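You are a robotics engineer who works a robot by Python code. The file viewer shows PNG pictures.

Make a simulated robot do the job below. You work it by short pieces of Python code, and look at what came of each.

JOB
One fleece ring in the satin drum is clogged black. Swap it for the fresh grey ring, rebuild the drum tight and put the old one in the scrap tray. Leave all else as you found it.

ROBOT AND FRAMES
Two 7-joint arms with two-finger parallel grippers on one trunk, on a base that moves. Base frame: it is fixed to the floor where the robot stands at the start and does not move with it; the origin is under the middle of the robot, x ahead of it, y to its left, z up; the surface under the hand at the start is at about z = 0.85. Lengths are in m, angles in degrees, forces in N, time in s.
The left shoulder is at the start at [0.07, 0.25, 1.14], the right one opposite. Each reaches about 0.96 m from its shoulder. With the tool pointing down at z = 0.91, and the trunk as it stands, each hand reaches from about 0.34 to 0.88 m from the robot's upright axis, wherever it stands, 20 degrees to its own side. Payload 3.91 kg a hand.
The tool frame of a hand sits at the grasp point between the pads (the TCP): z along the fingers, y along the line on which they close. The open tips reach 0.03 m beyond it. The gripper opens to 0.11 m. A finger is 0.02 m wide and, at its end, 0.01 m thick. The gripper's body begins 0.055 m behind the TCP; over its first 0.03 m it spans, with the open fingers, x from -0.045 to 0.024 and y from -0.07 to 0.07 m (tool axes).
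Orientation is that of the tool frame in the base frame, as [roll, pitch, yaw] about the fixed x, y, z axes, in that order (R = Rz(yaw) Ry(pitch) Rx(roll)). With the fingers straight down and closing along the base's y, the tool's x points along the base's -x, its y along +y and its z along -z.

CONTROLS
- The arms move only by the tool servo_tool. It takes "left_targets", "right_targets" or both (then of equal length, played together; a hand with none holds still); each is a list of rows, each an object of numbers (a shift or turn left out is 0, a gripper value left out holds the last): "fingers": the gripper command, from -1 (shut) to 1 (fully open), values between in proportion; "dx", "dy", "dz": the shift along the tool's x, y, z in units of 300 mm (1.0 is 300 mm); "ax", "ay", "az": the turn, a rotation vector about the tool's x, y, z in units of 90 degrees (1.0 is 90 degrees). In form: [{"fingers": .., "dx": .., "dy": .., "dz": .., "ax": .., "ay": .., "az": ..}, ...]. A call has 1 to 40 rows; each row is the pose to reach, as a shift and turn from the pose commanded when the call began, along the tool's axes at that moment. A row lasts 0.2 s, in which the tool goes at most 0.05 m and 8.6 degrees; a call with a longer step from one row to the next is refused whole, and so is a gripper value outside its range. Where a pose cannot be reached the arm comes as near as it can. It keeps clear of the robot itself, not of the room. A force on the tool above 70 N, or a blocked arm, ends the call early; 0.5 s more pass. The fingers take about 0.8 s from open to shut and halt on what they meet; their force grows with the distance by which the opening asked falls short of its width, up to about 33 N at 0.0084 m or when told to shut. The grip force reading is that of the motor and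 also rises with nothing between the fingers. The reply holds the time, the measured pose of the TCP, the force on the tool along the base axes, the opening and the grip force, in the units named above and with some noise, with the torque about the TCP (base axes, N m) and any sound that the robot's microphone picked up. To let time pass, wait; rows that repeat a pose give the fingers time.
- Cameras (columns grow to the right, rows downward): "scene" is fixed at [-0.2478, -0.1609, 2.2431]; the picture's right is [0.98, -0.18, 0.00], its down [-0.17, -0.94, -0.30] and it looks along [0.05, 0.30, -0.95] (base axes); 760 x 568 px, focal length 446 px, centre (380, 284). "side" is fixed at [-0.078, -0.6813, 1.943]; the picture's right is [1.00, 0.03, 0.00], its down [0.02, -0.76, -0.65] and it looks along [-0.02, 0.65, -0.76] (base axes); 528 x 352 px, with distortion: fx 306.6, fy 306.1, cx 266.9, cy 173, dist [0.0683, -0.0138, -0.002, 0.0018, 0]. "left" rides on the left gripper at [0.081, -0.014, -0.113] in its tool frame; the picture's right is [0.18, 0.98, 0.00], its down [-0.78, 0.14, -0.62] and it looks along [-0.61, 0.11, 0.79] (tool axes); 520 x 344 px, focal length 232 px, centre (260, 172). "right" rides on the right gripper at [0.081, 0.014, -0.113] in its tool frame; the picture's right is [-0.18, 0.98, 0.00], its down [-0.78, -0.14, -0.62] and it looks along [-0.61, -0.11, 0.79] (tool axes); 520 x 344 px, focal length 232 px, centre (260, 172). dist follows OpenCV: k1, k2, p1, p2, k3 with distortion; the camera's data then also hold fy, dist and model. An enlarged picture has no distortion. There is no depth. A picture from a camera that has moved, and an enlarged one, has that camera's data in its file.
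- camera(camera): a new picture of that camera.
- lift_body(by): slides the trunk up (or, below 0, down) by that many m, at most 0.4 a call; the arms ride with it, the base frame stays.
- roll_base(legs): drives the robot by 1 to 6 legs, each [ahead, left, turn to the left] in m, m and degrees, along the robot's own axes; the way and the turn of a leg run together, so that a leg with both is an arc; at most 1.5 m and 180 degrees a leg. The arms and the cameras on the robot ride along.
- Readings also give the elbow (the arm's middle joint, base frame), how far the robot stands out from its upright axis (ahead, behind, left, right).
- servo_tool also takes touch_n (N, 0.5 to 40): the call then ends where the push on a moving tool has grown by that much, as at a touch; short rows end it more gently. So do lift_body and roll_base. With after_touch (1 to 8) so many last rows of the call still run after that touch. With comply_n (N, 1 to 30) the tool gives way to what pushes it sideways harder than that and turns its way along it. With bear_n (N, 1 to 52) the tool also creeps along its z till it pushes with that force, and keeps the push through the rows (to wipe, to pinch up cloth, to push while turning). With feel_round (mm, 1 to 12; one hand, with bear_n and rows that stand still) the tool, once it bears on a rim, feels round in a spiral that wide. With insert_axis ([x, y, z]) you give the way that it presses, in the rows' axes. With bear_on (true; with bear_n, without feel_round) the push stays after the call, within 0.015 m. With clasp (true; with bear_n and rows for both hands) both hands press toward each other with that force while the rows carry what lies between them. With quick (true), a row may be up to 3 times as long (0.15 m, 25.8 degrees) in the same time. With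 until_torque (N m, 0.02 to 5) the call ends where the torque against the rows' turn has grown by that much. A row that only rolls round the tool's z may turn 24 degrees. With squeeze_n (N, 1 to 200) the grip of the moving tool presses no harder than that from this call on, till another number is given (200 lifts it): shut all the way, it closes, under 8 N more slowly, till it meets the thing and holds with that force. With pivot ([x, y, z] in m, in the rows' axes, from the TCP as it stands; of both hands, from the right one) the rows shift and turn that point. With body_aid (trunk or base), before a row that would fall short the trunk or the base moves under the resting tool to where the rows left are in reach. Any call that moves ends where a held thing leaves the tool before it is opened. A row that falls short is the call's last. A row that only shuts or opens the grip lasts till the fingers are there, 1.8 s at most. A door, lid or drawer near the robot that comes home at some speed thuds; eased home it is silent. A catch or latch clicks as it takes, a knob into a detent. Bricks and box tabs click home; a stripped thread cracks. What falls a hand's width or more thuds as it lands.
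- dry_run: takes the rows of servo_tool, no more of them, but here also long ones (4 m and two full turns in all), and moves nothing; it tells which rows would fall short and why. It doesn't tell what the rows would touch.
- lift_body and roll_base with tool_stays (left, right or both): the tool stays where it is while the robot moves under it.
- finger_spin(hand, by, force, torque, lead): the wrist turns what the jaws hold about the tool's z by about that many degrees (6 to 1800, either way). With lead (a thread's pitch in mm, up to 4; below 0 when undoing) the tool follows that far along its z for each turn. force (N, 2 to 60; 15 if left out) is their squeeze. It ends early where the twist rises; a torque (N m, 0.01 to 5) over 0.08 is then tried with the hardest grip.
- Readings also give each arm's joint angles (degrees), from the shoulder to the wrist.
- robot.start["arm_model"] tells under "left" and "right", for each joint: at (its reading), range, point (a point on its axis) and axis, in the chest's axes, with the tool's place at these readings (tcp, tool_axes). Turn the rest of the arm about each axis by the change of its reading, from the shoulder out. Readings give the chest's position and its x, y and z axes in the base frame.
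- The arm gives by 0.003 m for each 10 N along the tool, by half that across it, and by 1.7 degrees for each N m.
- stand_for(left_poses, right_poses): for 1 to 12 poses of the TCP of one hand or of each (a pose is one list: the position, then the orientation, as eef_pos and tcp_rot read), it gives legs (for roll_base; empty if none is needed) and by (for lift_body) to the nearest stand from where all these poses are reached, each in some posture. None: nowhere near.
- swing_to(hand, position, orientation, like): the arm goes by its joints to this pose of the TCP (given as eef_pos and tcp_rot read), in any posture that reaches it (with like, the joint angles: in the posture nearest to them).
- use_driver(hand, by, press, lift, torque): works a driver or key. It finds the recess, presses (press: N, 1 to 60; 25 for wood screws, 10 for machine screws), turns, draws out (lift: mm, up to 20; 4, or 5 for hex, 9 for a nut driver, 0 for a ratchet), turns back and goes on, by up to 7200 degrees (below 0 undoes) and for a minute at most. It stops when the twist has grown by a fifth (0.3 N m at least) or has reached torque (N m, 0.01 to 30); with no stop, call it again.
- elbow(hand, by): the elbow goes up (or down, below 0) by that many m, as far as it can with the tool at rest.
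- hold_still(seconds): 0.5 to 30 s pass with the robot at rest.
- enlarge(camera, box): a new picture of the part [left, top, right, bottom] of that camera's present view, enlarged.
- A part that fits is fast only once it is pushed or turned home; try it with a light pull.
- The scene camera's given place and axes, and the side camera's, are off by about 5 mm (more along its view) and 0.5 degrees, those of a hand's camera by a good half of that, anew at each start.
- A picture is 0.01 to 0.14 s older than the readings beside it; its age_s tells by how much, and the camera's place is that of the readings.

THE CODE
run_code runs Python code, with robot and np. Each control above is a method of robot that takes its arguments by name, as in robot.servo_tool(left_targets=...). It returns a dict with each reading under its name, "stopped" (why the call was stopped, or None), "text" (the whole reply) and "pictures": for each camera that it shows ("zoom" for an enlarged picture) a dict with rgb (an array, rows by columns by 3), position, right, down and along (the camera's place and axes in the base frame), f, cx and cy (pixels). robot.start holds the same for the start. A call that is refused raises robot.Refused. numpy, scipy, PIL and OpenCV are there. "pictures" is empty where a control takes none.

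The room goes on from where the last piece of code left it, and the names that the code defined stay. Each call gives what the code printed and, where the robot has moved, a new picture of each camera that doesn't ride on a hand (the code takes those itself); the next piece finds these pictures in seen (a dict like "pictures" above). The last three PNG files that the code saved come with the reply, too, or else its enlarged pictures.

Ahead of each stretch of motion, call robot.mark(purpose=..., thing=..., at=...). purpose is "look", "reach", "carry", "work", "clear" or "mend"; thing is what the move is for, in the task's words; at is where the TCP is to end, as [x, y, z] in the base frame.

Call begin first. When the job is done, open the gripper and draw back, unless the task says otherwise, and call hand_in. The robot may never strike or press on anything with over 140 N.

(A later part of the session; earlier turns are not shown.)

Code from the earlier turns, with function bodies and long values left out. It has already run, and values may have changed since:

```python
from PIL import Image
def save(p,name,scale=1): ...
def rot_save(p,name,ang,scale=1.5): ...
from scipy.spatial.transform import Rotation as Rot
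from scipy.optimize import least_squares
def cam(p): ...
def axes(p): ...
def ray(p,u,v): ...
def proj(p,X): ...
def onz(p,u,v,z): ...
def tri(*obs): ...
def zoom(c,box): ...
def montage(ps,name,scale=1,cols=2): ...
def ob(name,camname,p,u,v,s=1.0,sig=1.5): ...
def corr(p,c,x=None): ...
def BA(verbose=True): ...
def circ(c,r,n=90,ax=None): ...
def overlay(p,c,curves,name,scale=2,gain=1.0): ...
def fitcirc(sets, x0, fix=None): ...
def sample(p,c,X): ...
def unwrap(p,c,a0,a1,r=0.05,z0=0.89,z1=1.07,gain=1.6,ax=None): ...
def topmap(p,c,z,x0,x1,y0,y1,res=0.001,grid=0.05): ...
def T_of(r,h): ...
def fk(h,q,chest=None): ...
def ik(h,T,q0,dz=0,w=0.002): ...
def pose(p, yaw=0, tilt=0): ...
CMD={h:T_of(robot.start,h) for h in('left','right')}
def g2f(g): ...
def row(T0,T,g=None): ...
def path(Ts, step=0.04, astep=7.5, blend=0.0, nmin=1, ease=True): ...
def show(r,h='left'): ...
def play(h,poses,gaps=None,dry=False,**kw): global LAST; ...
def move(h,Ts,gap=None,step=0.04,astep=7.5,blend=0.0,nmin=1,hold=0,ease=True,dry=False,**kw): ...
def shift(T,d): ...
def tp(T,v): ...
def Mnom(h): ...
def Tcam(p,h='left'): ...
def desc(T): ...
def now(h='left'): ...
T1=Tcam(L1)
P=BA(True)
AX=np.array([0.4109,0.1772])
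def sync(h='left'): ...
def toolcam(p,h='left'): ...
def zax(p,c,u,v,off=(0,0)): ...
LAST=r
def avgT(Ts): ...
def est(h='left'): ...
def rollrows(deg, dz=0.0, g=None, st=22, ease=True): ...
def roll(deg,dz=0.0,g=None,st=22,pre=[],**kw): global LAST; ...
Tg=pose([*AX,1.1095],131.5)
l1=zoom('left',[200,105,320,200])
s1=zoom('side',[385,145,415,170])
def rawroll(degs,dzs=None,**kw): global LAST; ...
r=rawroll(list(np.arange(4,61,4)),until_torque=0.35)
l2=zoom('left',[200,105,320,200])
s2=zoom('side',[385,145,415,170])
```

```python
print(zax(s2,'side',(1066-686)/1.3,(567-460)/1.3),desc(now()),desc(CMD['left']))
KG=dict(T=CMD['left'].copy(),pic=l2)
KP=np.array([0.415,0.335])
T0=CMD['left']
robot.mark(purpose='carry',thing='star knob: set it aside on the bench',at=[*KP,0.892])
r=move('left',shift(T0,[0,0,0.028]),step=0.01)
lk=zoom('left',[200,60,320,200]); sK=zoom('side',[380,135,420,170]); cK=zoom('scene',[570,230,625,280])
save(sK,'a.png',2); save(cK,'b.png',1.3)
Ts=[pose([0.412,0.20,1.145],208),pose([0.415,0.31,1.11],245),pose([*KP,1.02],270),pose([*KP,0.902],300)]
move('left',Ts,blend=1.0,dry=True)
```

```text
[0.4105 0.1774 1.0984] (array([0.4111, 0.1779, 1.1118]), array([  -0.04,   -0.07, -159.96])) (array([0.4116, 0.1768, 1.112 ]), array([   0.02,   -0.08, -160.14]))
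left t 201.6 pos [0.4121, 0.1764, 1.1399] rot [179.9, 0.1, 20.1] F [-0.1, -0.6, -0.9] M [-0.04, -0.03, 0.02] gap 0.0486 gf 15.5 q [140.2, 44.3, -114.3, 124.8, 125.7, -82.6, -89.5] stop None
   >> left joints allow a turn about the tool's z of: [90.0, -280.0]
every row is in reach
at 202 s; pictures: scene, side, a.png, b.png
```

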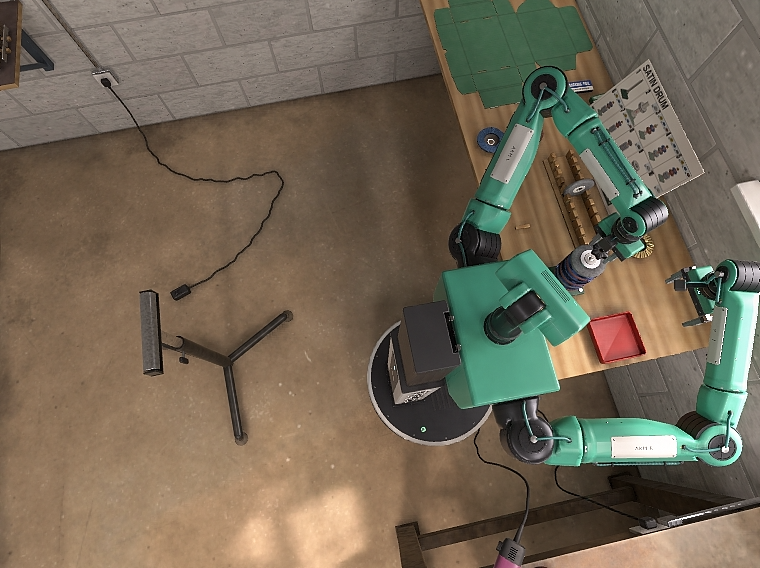

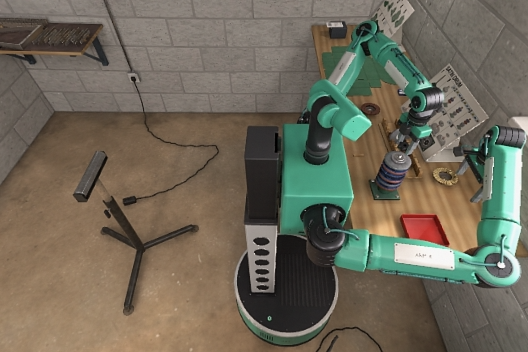

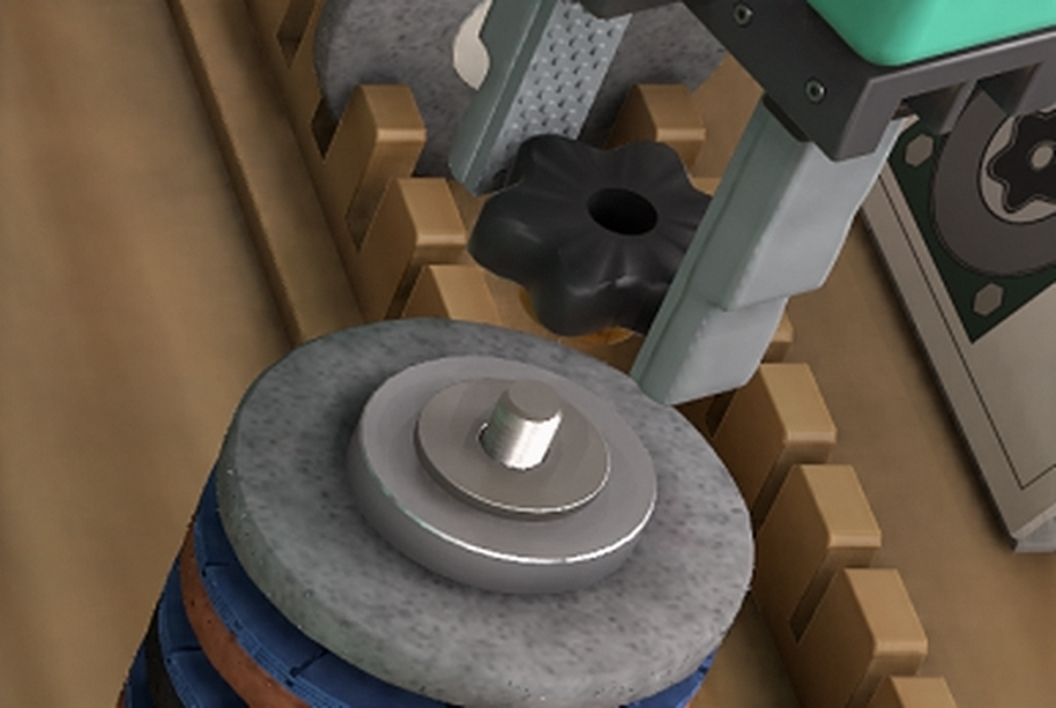

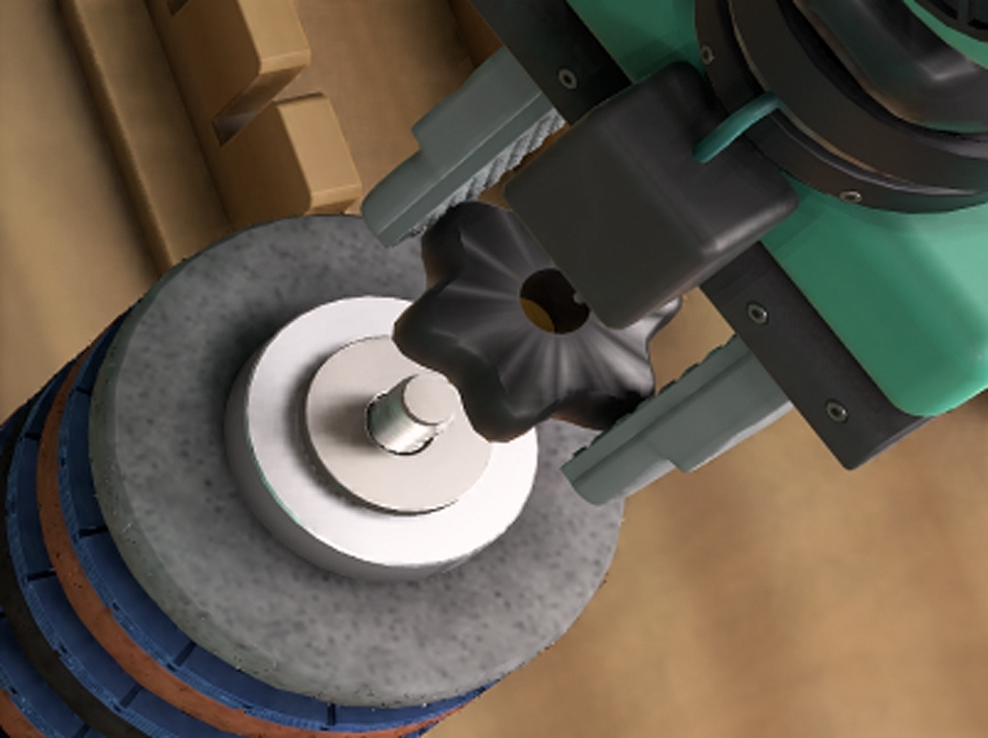

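```python
print('stud top',tri((corr(sK,'side'),535/2,400/2),(corr(cK,'scene'),428/1.3,398/1.3)))
r=move('left',Ts,blend=1.0)
r=move('left',shift(CMD['left'],[0,0,-0.018]),step=0.002,ease=False,touch_n=2.5)
print(desc(now()),desc(CMD['left']))
l2=zoom('left',[200,105,320,200]); s2=zoom('side',[350,130,410,170]); montage([l2,s2],'a.png',1.5)
```

```text
stud top (array([0.4111, 0.1777, 1.0763]), [0.0, 0.0])
left t 205.3 pos [0.4143, 0.3353, 0.9022] rot [180.0, 0.2, 120.1] F [0.6, -0.3, -0.6] M [-0.02, 0.02, -0.03] gap 0.0486 gf 16.4 q [111.8, 72.5, -123.3, 131.6, 86.3, -76.2, -2.2] stop None
   >> left joints allow a turn about the tool's z of: [170.0, -170.0]
left t 207.7 pos [0.4144, 0.3339, 0.8873] rot [-179.9, 0.1, 119.9] F [-0.1, 0.2, -0.2] M [0.0, -0.02, 0.01] gap 0.0486 gf 15.8 q [109.8, 72.1, -123.7, 131.2, 84.5, -74.7, -1.9] stop stopped in row 10 (left hand): the force on the tool changed by as much as was asked; the commanded pose now lies on the row's line, as far along as the tool got
   >> left joints allow a turn about the tool's z of: [170.0, -170.0] | stopped in row 10 (left hand): the force on the tool changed by as much as was asked; the commanded pose now lies on the row's line, as far along as the tool got
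(array([0.4138, 0.3345, 0.8869]), array([ -0.09,  -0.12, -60.04])) (array([0.4144, 0.3339, 0.8873]), array([ -0.1,  -0.1, -60.1]))
at 208 s; pictures: scene, side, a.png
```

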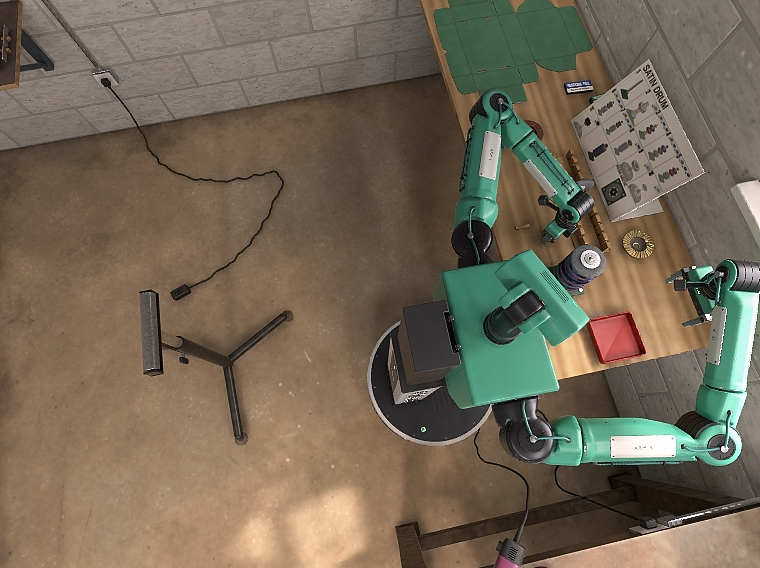

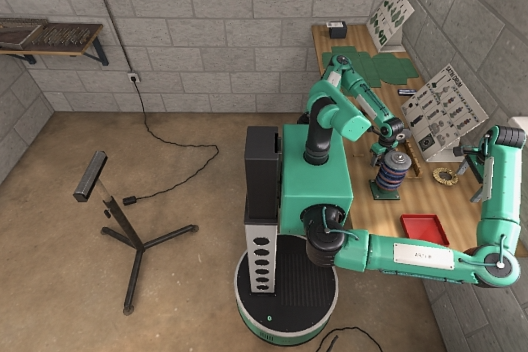

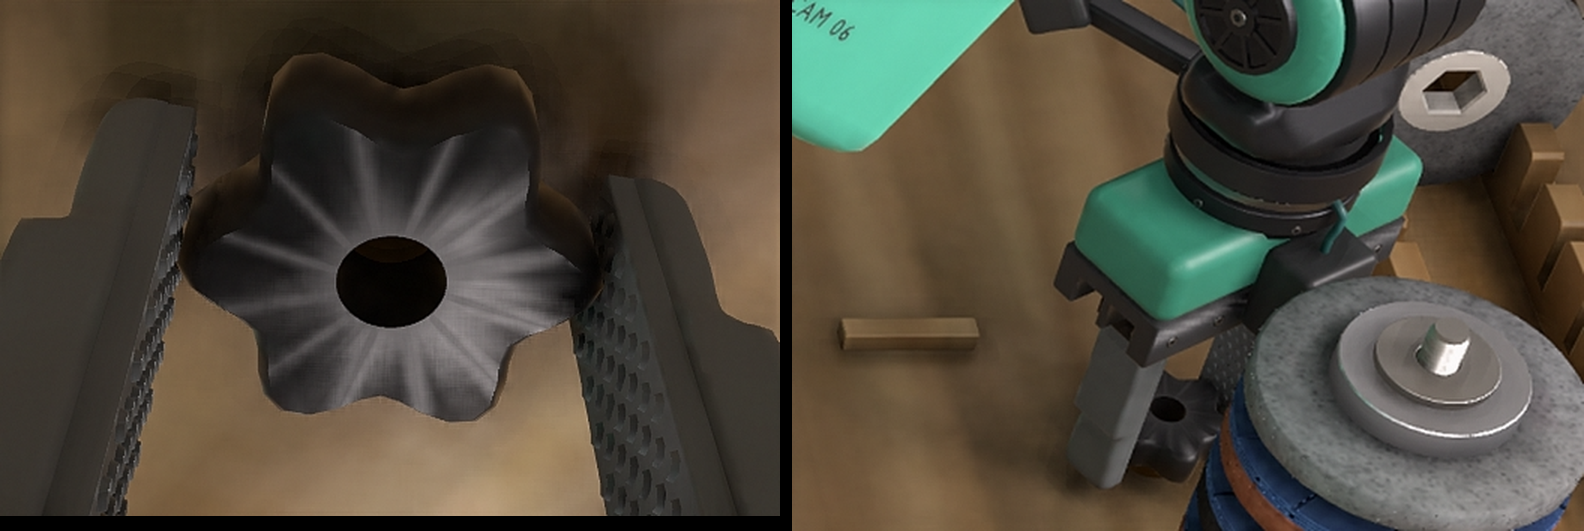

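```python
KT=est()   # where the knob was left
robot.mark(purpose='clear',thing='star knob',at=[*KP,0.93])
CMD['left']=KT.copy()
r=play('left',[KT]*2,[0.066,0.075])
robot.mark(purpose='reach',thing='the pack of rings above the black ring',at=[*AX,1.0305])
Ts=[shift(KT,[0,0,0.05]),pose([0.415,0.325,1.09],330),pose([0.412,0.24,1.135],350),pose([*AX,1.125],360)]
ps=path([CMD['left']]+Ts,blend=0.9)
print(np.array([p[:3,3] for p in ps]))
r=play('left',ps,[0.075,0.075]+[0.11]*(len(ps)-2))
print(desc(now()),desc(CMD['left']))
L5=zoom('left',[160,50,360,182]); save(L5,'a.png',2)
zs3=zoom('side',[365,140,425,200]); zc3=zoom('scene',[545,230,625,290])
Image.fromarray(np.hstack([unwrap(zs3,'side',-160,-80,z0=0.95),unwrap(zc3,'scene',-180,-100,z0=0.95)])).save('b.png')
save(zoom('side',[345,140,405,180]),'c.png',1.5)
```

```text
left t 208.7 pos [0.4144, 0.3349, 0.8869] rot [-179.8, 0.2, 120.0] F [0.9, -0.9, -0.5] M [0.01, 0.04, -0.04] gap 0.0748 gf 0.0 q [109.7, 72.0, -123.7, 131.0, 84.7, -74.6, -2.0] stop None
   >> left joints allow a turn about the tool's z of: [170.0, -170.0]
[[0.4141 0.3341 0.8984]
 [0.4142 0.3337 0.9247]
 [0.4143 0.3324 0.9618]
 [0.4145 0.3305 0.9982]
 [0.4147 0.3277 1.0341]
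 [0.4147 0.3213 1.0674]
 [0.4143 0.3054 1.0938]
 [0.4134 0.2794 1.1124]
 [0.4124 0.2482 1.1245]
 [0.4116 0.2138 1.1281]
 [0.4111 0.1883 1.1263]
 [0.4109 0.1772 1.125 ]]
left t 211.6 pos [0.4125, 0.1774, 1.1237] rot [179.6, 0.0, -179.8] F [0.2, 0.4, 0.3] M [0.0, 0.01, -0.01] gap 0.1097 gf 0.1 q [133.1, 45.9, -108.0, 125.7, 121.6, -85.6, 74.1] stop None
   >> left joints allow a turn about the tool's z of: [260.0, -120.0]
(array([0.4119, 0.1765, 1.1241]), array([ 0.33, -0.08,  0.29])) (array([0.4109, 0.1772, 1.125 ]), array([ 0.,  0., -0.]))
at 212 s; pictures: scene, side, a.png, b.png, c.png
```

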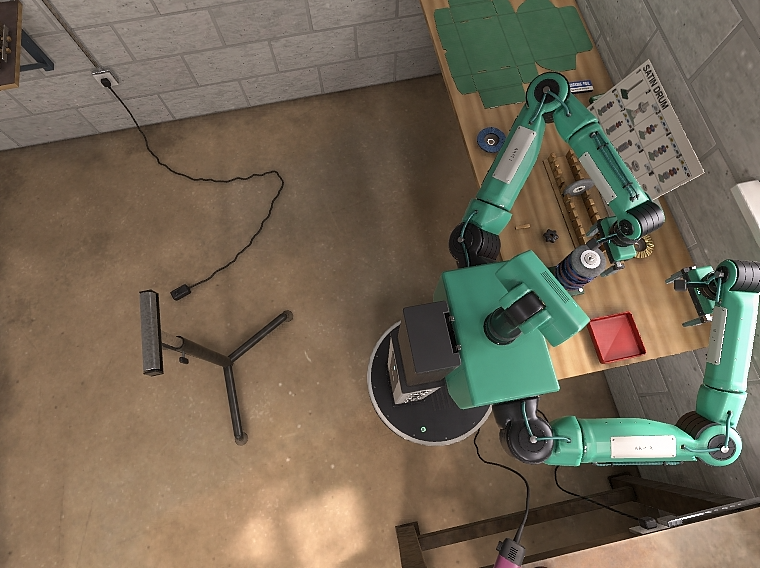

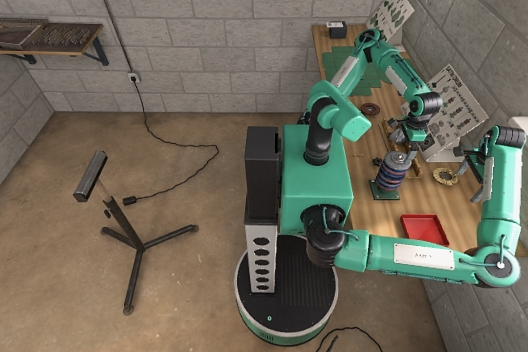

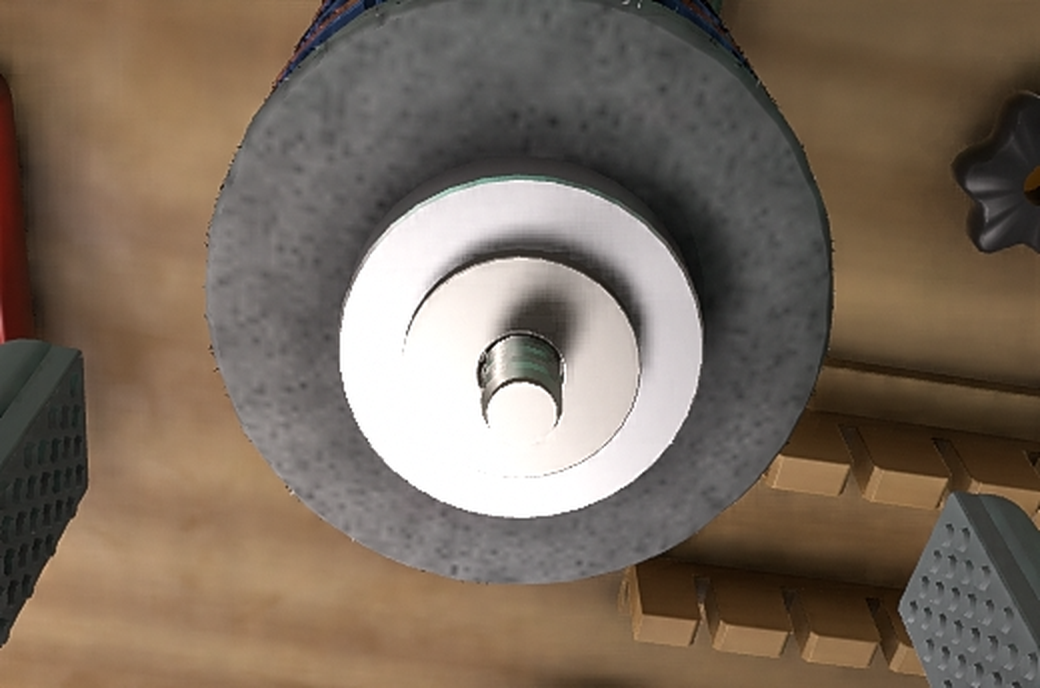

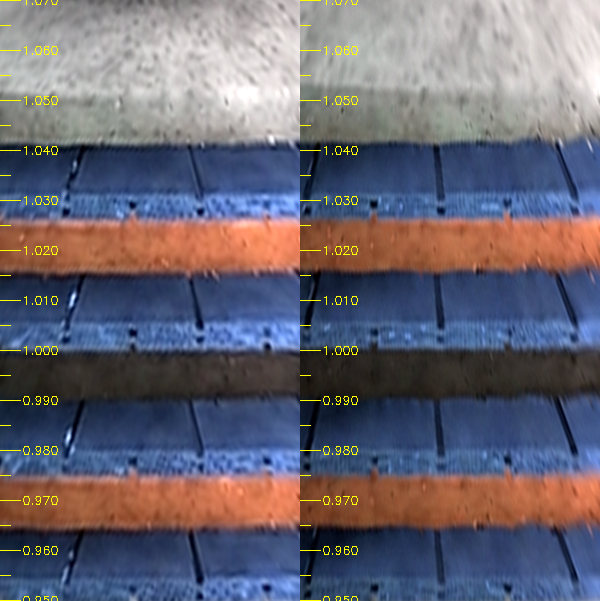

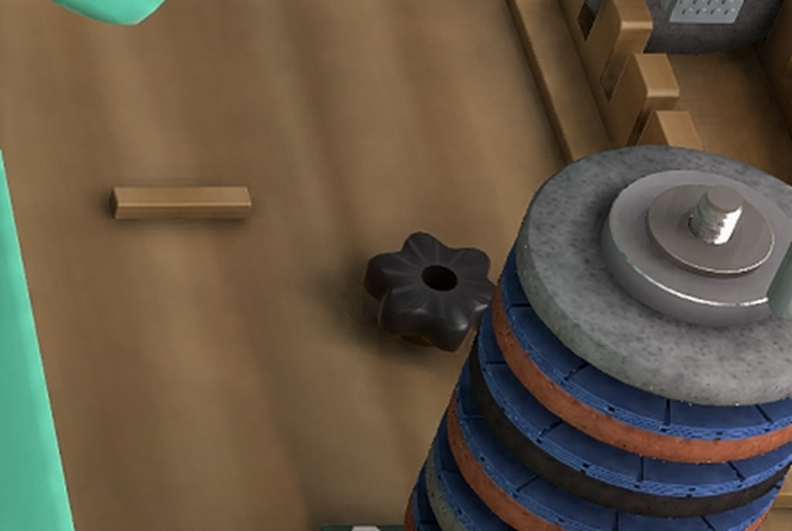

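```python
def fittool(p,pts,s,x0,fix=None,h='left'):
    q=toolcam(p,h)
    def res(x):
        o=[(np.hypot(*(onz(q,u/s,v/s,x[2])[:2]-x[:2]))-x[3])*1000 for u,v in pts]
        if fix: o+=[(x[i]-val)*1e5 for i,val in fix.items()]
        return o
    S=least_squares(res,x0,x_scale=0.001); return S.x,np.round(S.fun,2)
fl=[(341,350),(362,265),(430,197),(520,178),(610,198),(680,265),(702,350),(675,440),(600,498),(520,517),(440,498),(368,435)]
print(fittool(L5,fl,2,[0,0,.064,.0276],{3:.0276})); print(fittool(L5,fl,2,[0,0,.064,.0276],{2:.0635}))
print(onz(toolcam(L5),522/2,413/2,1.124-1.0763))
print('tips',onz(toolcam(L5),82/2,350/2,0.03),onz(toolcam(L5),953/2,493/2,0.03),onz(toolcam(L5),898/2,608/2,0.03))
print(desc(est()))
```

```text
(array([ 0.002 , -0.0005,  0.0645,  0.0276]), array([-0.16,  0.04,  0.37, -0.15,  0.03, -0.12, -0.18,  0.29, -0.2 ,  0.23,  0.03, -0.19, -0.  ]))
(array([ 0.0025, -0.0006,  0.0635,  0.0274]), array([-0.16,  0.04,  0.37, -0.14,  0.03, -0.12, -0.18,  0.29, -0.2 ,  0.23,  0.03, -0.19, -0.  ]))
[ 0.0021 -0.0005  0.0477]
tips [ 0.01  -0.056  0.03 ] [0.0097 0.0556 0.03  ] [-0.0094  0.0554  0.03  ]
(array([0.4122, 0.1769, 1.1239]), array([ 0.36, -0.04,  0.25]))
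at 212 s; pictures: none, as the robot has not moved
```

```python
CMD['left']=est()
AX2=np.array([0.4105,0.177])
r=move('left',[pose([*AX2,1.10]),pose([*AX2,1.0313])],step=0.022,blend=0.5)
print(desc(now()),desc(est()))
L6=robot.camera(camera='left')['pictures']['left']; save(L6,'a.png',2)
s6=zoom('side',[378,150,423,190]); 
Te=est()
cur=[np.array([tp(Te,[x,-.055,.03]) for x in(-.01,.01)]),np.array([tp(Te,[x,-.065,.03]) for x in(-.01,.01)]),circ([*AX,1.0],.05),circ([*AX,1.005],.05)]
overlay(s6,'side',cur,'b.png',2.5,1.3)
c6=zoom('scene',[555,235,625,290]); save(c6,'c.png',1.5)
```

```text
left t 213.5 pos [0.4108, 0.1758, 1.0331] rot [-179.8, 0.0, -179.6] F [-0.5, 0.5, 0.2] M [0.01, -0.01, -0.03] gap 0.1097 gf 0.1 q [125.9, 45.9, -114.5, 131.5, 110.1, -76.2, 78.0] stop None
   >> left joints allow a turn about the tool's z of: [250.0, -110.0]
(array([0.4108, 0.1768, 1.0321]), array([-0.23,  0.01,  0.23])) (array([0.4108, 0.1763, 1.0326]), array([-0.21,  0.01,  0.31]))
at 213 s; pictures: scene, side, a.png, b.png, c.png
```

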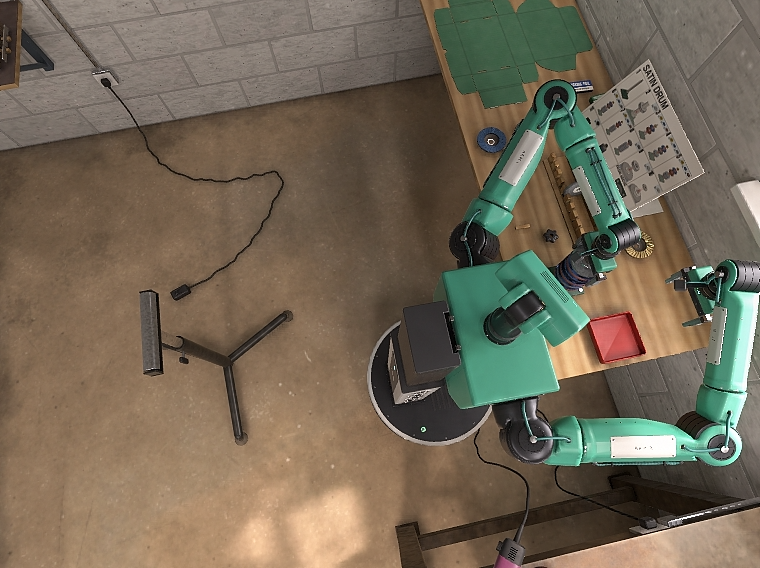

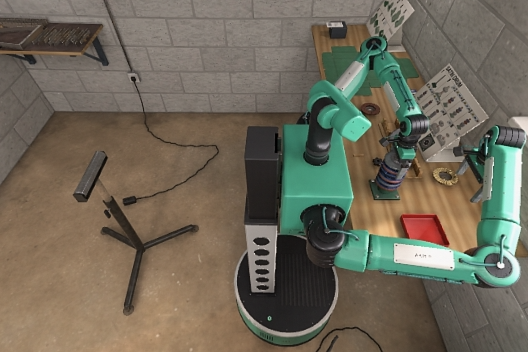

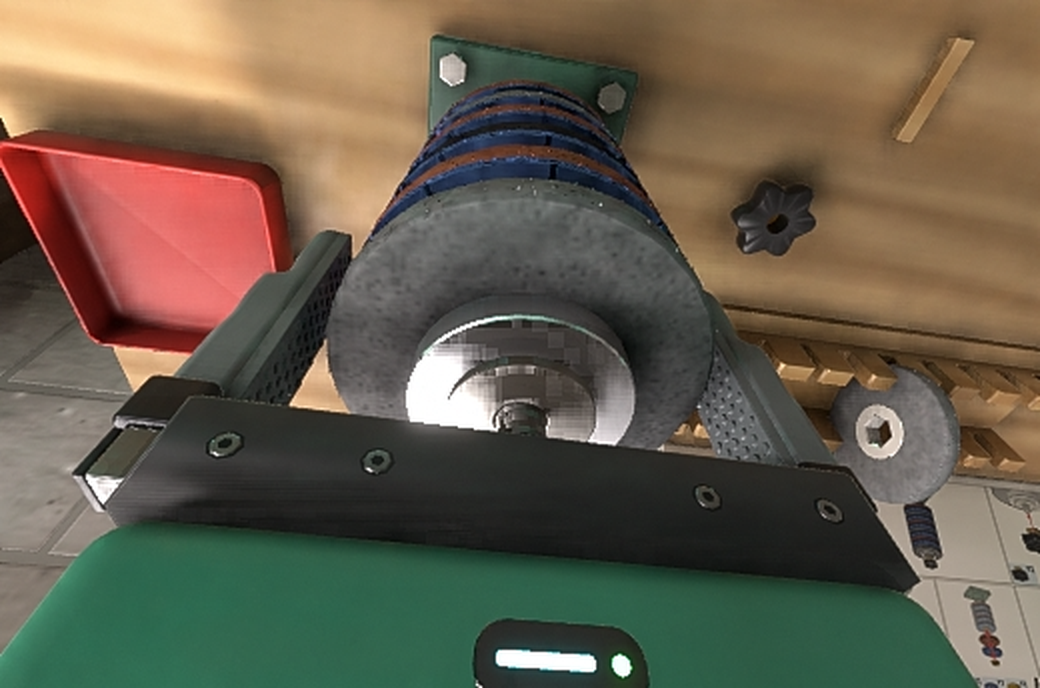

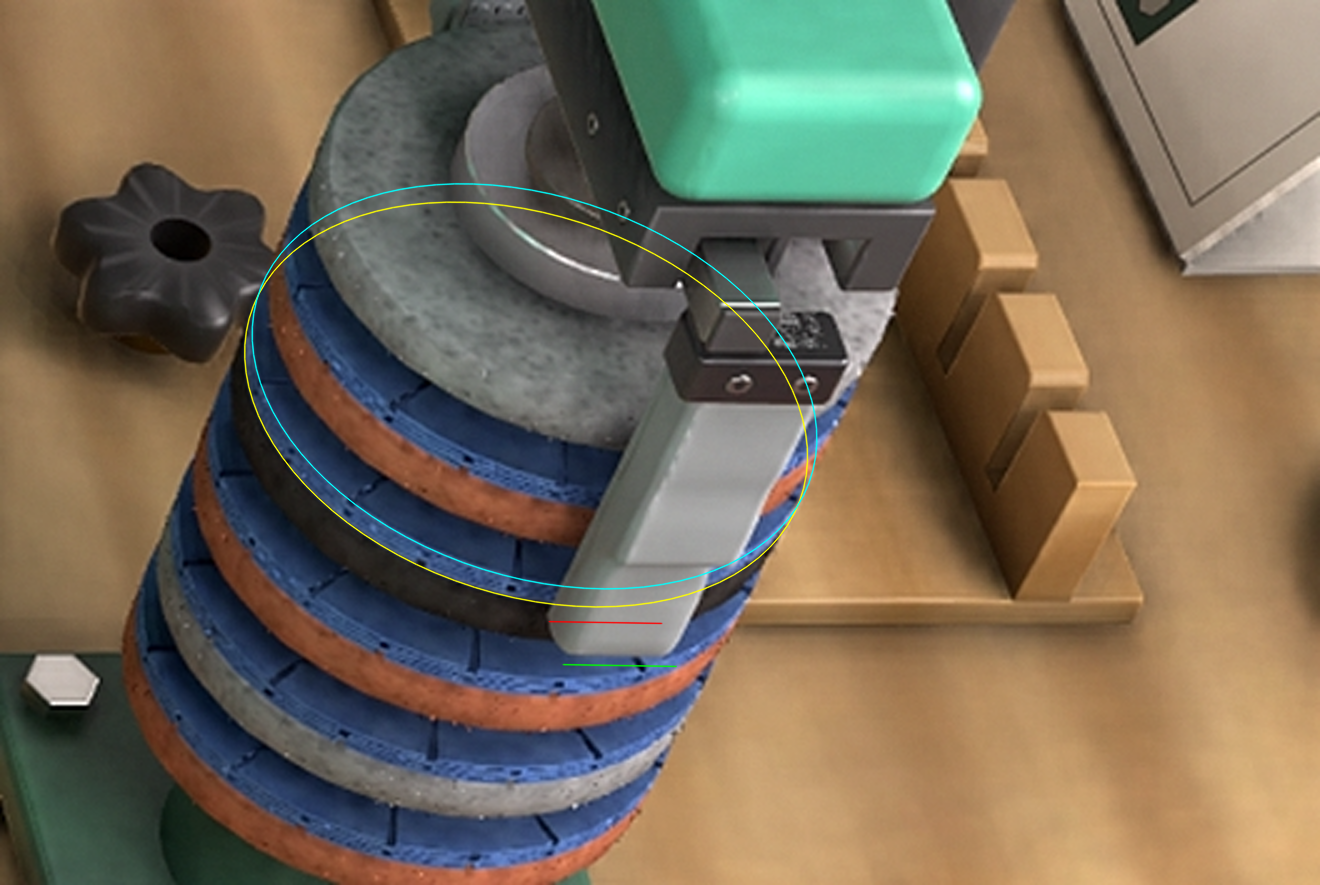

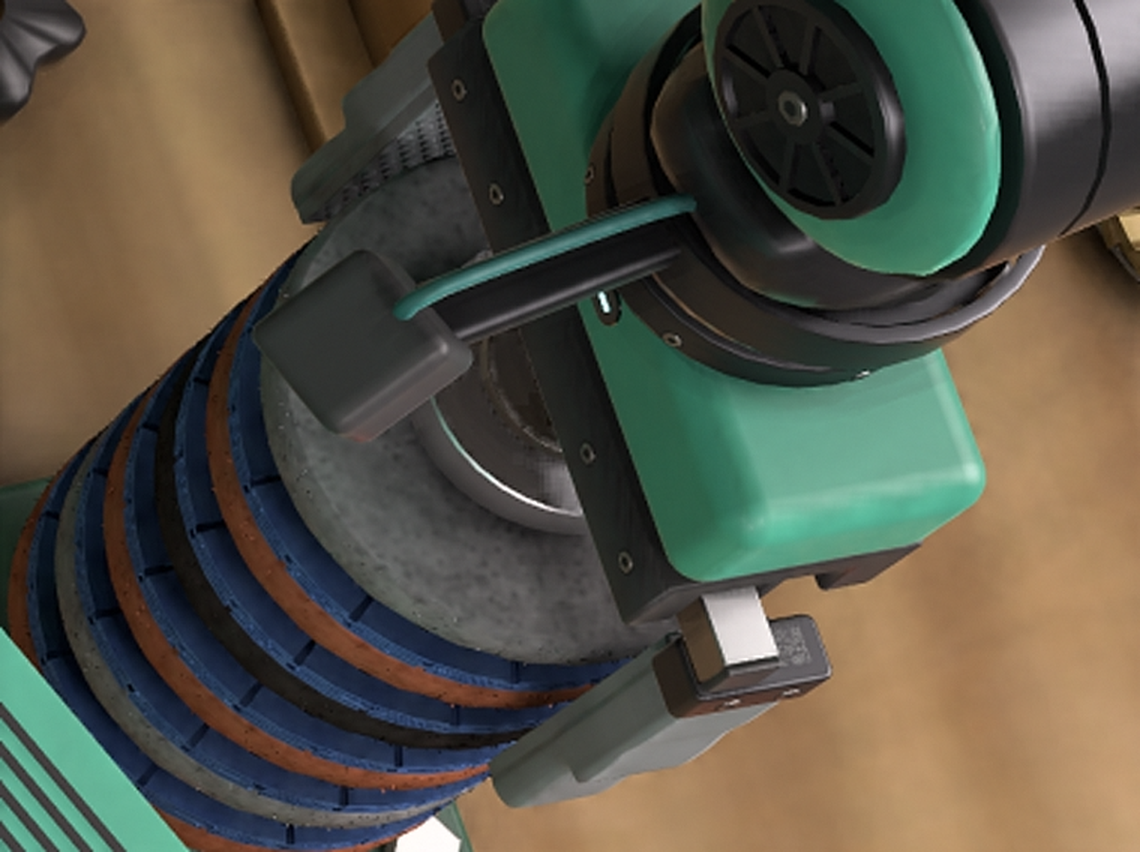

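```python
SCR=[tp(np.linalg.inv(T1),P[n]) for n in('s1','s2','s3','s4')]
def fitpos(T,obs):
    def res(d):
        return np.concatenate([(proj(corr(p,c),tp(T,v)+d)[0]*s-uv) for p,c,v,uv,s in obs])
    S=least_squares(res,np.zeros(3),x_scale=0.001); return T[:3,3]+S.x,S.fun.round(1)
print(fitpos(Te,[(c6,'scene',SCR[i],uv,1.5) for i,uv in enumerate([(626,561),(588,453),(496,193),(460,89)])]+[(s6,'side',SCR[i],uv,2.5) for i,uv in enumerate([(624,209),(593,124)])]))
L6z=zoom('left',[150,80,370,225]); save(L6z,'a.png',2.5)
print(fittool(L6,[(406,392),(420,358),(460,326),(520,316),(580,329),(620,360),(635,402),(625,440)],2,[0,0,-.028,.0276],{3:.0276}))
```

```text
(array([0.4113, 0.1775, 1.0333]), array([ 0.2, -0.3, -0.3, -0.2,  0.6,  0.8, -1.4, -0.1,  0.5,  1.1,  0.3, -1.4]))
(array([ 0.0011, -0.0005, -0.0289,  0.0276]), array([-0.47, -0.11,  0.63,  0.25, -0.07, -0.47, -0.47,  0.65, -0.  ]))
at 213 s; pictures: a.png
```

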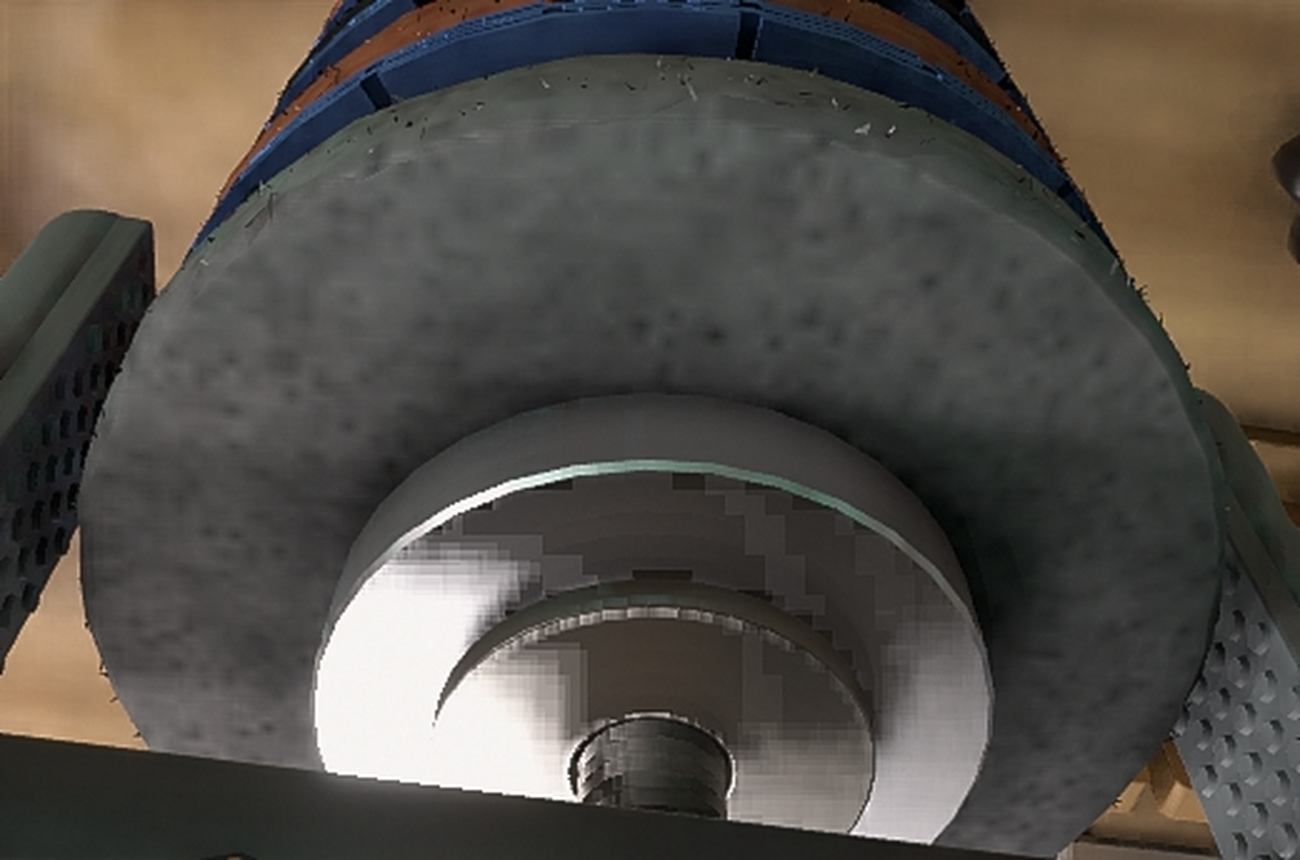

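```python
CMD['left']=est()
Tg=pose(CMD['left'][:3,3]+[-0.0007,-0.0001,-0.0015],0.3)
r=play('left',[Tg]*6,[0.11,0.0,0.0,0.0,0.0,0.0],squeeze_n=30)
print(r.get('left_mean force'),desc(now()),desc(CMD['left']))
s7=zoom('side',[378,150,423,190]); save(s7,'a.png',2.5)
L7=zoom('left',[150,80,370,225]); save(L7,'b.png',2)
```

```text
left t 214.9 pos [0.4111, 0.1753, 1.0329] rot [179.9, -0.1, -179.7] F [-0.8, 0.5, 3.3] M [-0.03, 0.0, -0.02] gap 0.0989 gf 32.8 q [125.8, 45.8, -114.5, 131.5, 110.0, -76.3, 78.2] stop None
   >> left joints allow a turn about the tool's z of: [250.0, -110.0]
[-0.07, -0.01, 2.24] (array([0.4117, 0.1758, 1.0327]), array([-0.01, -0.03,  0.31])) (array([0.4101, 0.1762, 1.0311]), array([0. , 0. , 0.3]))
at 215 s; pictures: scene, side, a.png, b.png
```

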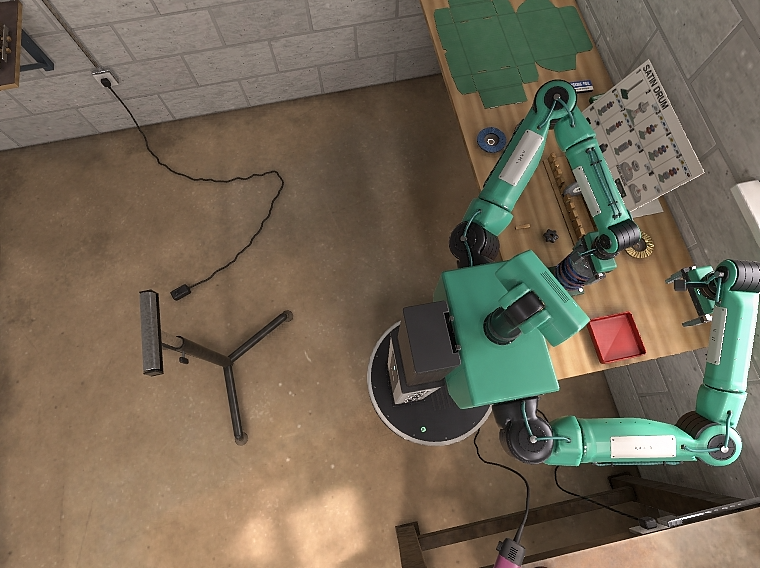

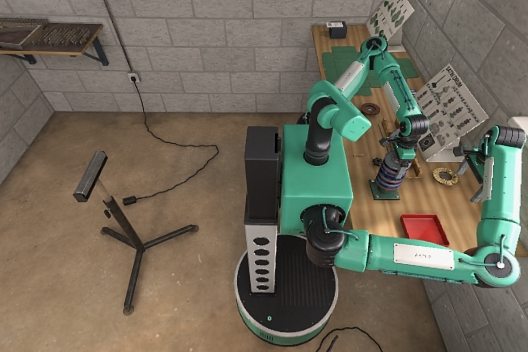

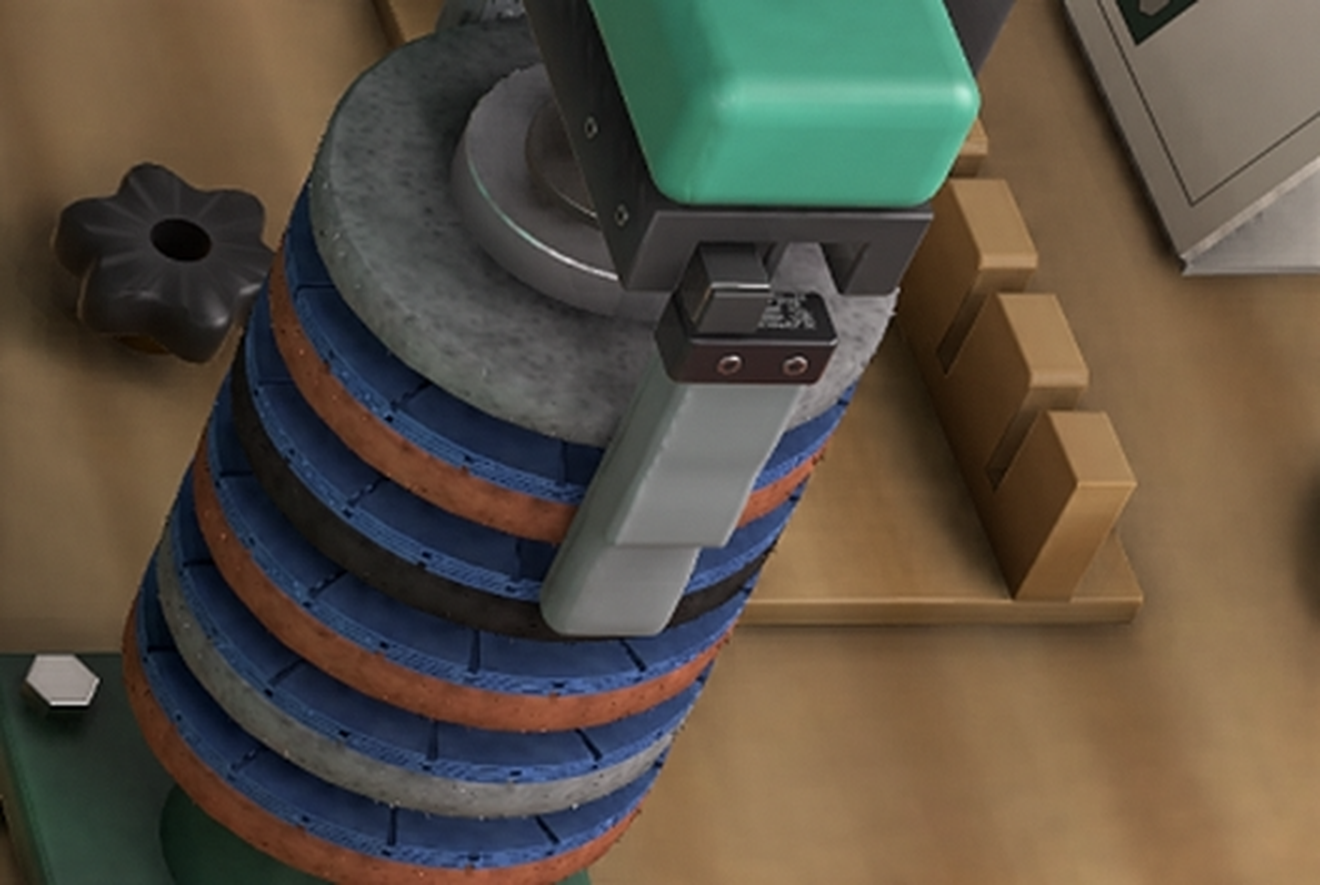

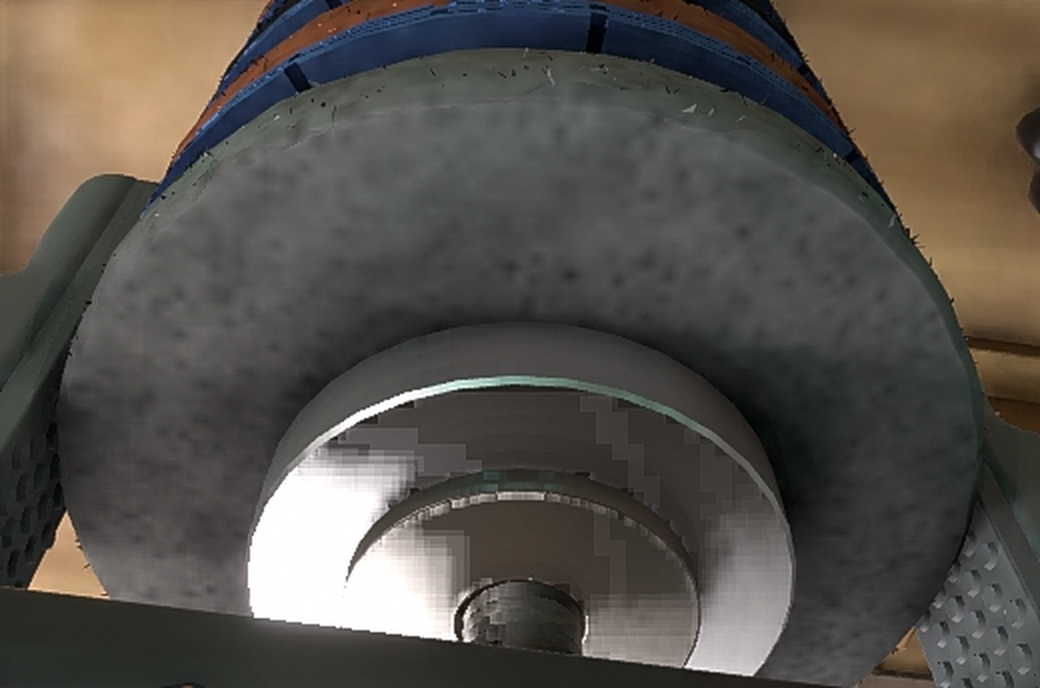

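```python
PK0=CMD['left'].copy(); PK0_read=T_of(LAST,'left'); PK0_cam=now()
robot.mark(purpose='carry',thing='the pack of rings above the black ring: lift it off the shaft',at=[0.39,0.49,0.882])
r=move('left',shift(PK0,[0,0,0.014]),step=0.004,ease=False,touch_n=15)
s8=zoom('side',[378,145,423,185]); save(s8,'a.png',2.5)
c8=zoom('scene',[555,235,625,290]); save(c8,'b.png',1.5)
```

```text
left t 216.1 pos [0.4102, 0.1763, 1.0451] rot [179.9, -0.1, -179.8] F [0.5, -0.3, -2.8] M [0.0, -0.02, -0.02] gap 0.0989 gf 33.1 q [126.8, 46.1, -113.4, 131.1, 111.7, -77.6, 77.7] stop None
   >> left joints allow a turn about the tool's z of: [250.0, -110.0]
at 216 s; pictures: scene, side, a.png, b.png
```

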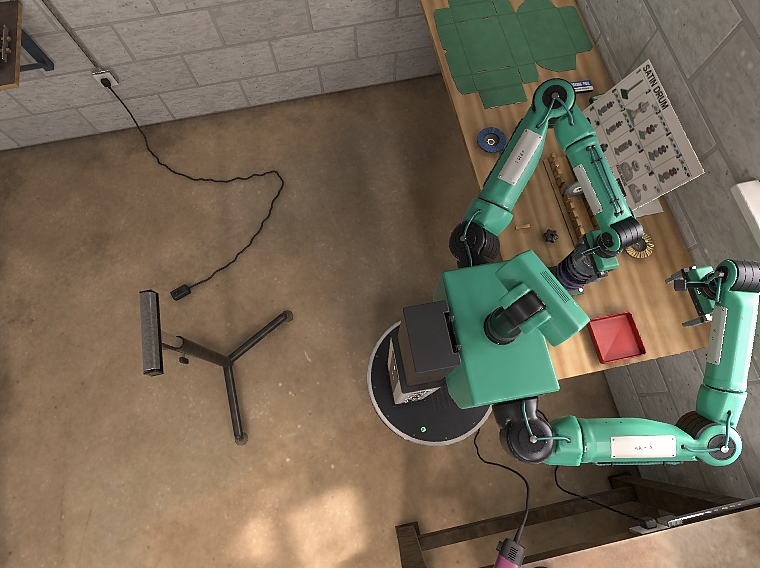

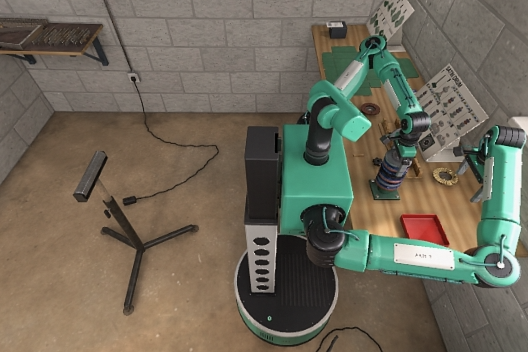

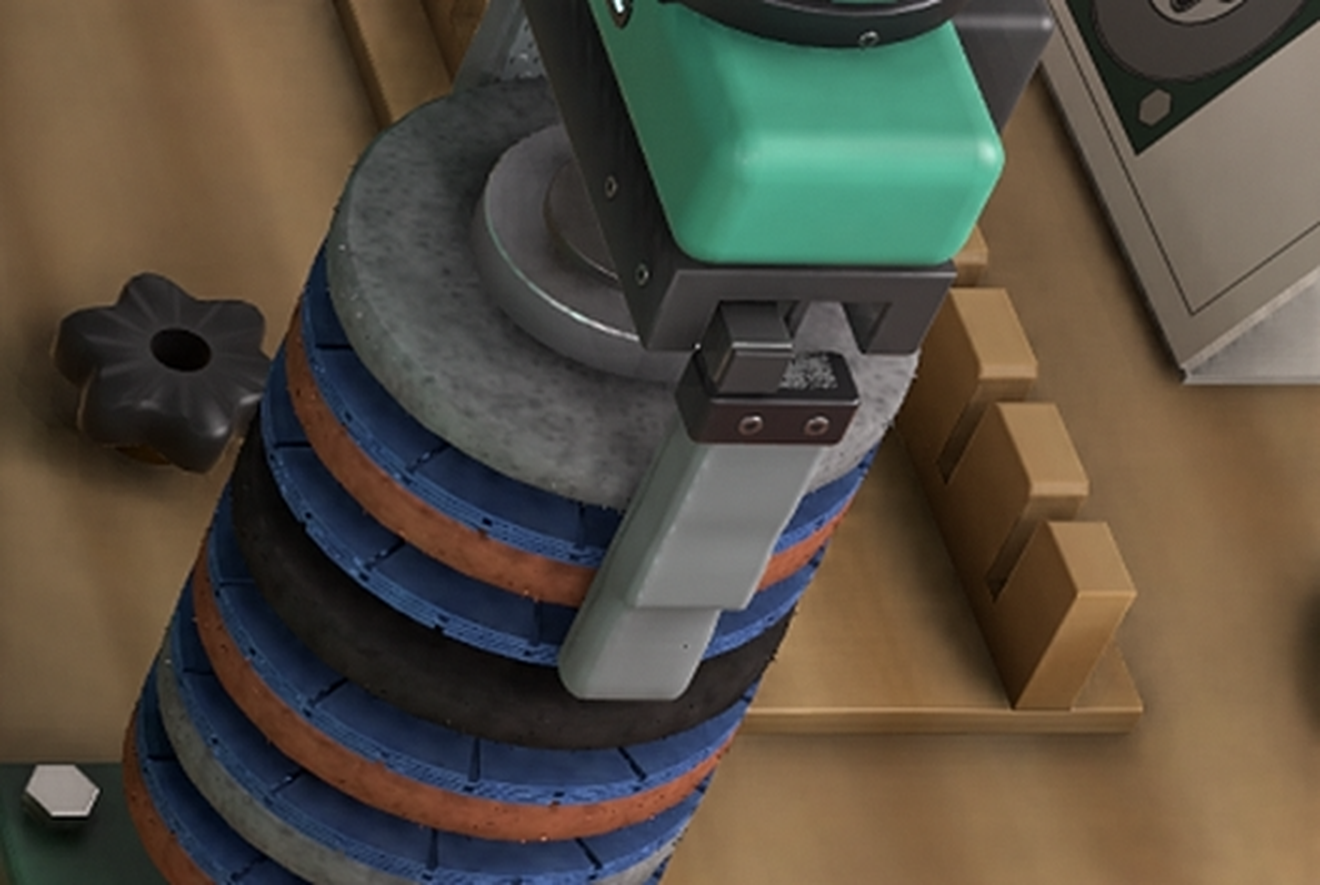

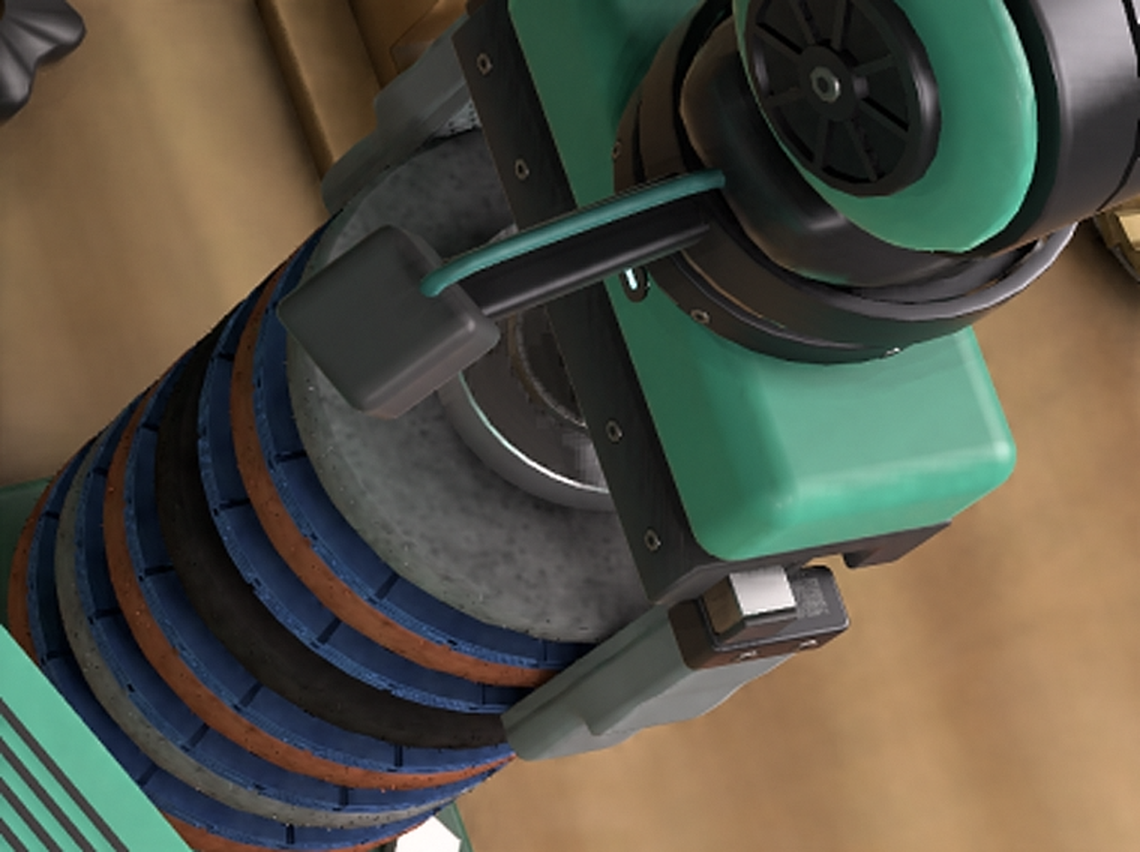

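```python
r=move('left',shift(PK0,[0,0,0.086]),step=0.005,touch_n=10)
PK1=CMD['left'].copy(); PK1_read=T_of(LAST,'left'); PK1_cam=now(); print(desc(PK1),desc(PK1_read),desc(PK1_cam))
REF=dict(side=zoom('side',[380,130,440,170]),scene=zoom('scene',[570,220,650,280]),left=zoom('left',[150,80,370,225]),leftfull=robot.camera(camera='left')['pictures']['left'],lefttop=zoom('left',[200,20,330,106]))
save(REF['side'],'a.png',2.5);save(REF['scene'],'b.png',1.5);save(REF['leftfull'],'c.png',2)
```

```text
left t 219.9 pos [0.4106, 0.1768, 1.1182] rot [179.9, -0.2, -179.7] F [0.5, -0.6, -3.3] M [0.01, 0.0, -0.01] gap 0.0988 gf 32.7 q [132.8, 46.4, -108.1, 126.6, 121.2, -85.0, 74.4] stop None
   >> left joints allow a turn about the tool's z of: [260.0, -120.0]
(array([0.4101, 0.1762, 1.1171]), array([0. , 0. , 0.3])) (array([0.4106, 0.1768, 1.1182]), array([0.1, 0.2, 0.3])) (array([0.4083, 0.1774, 1.1186]), array([0.03, 0.1 , 0.28]))
at 220 s; pictures: scene, side, a.png, b.png, c.png
```

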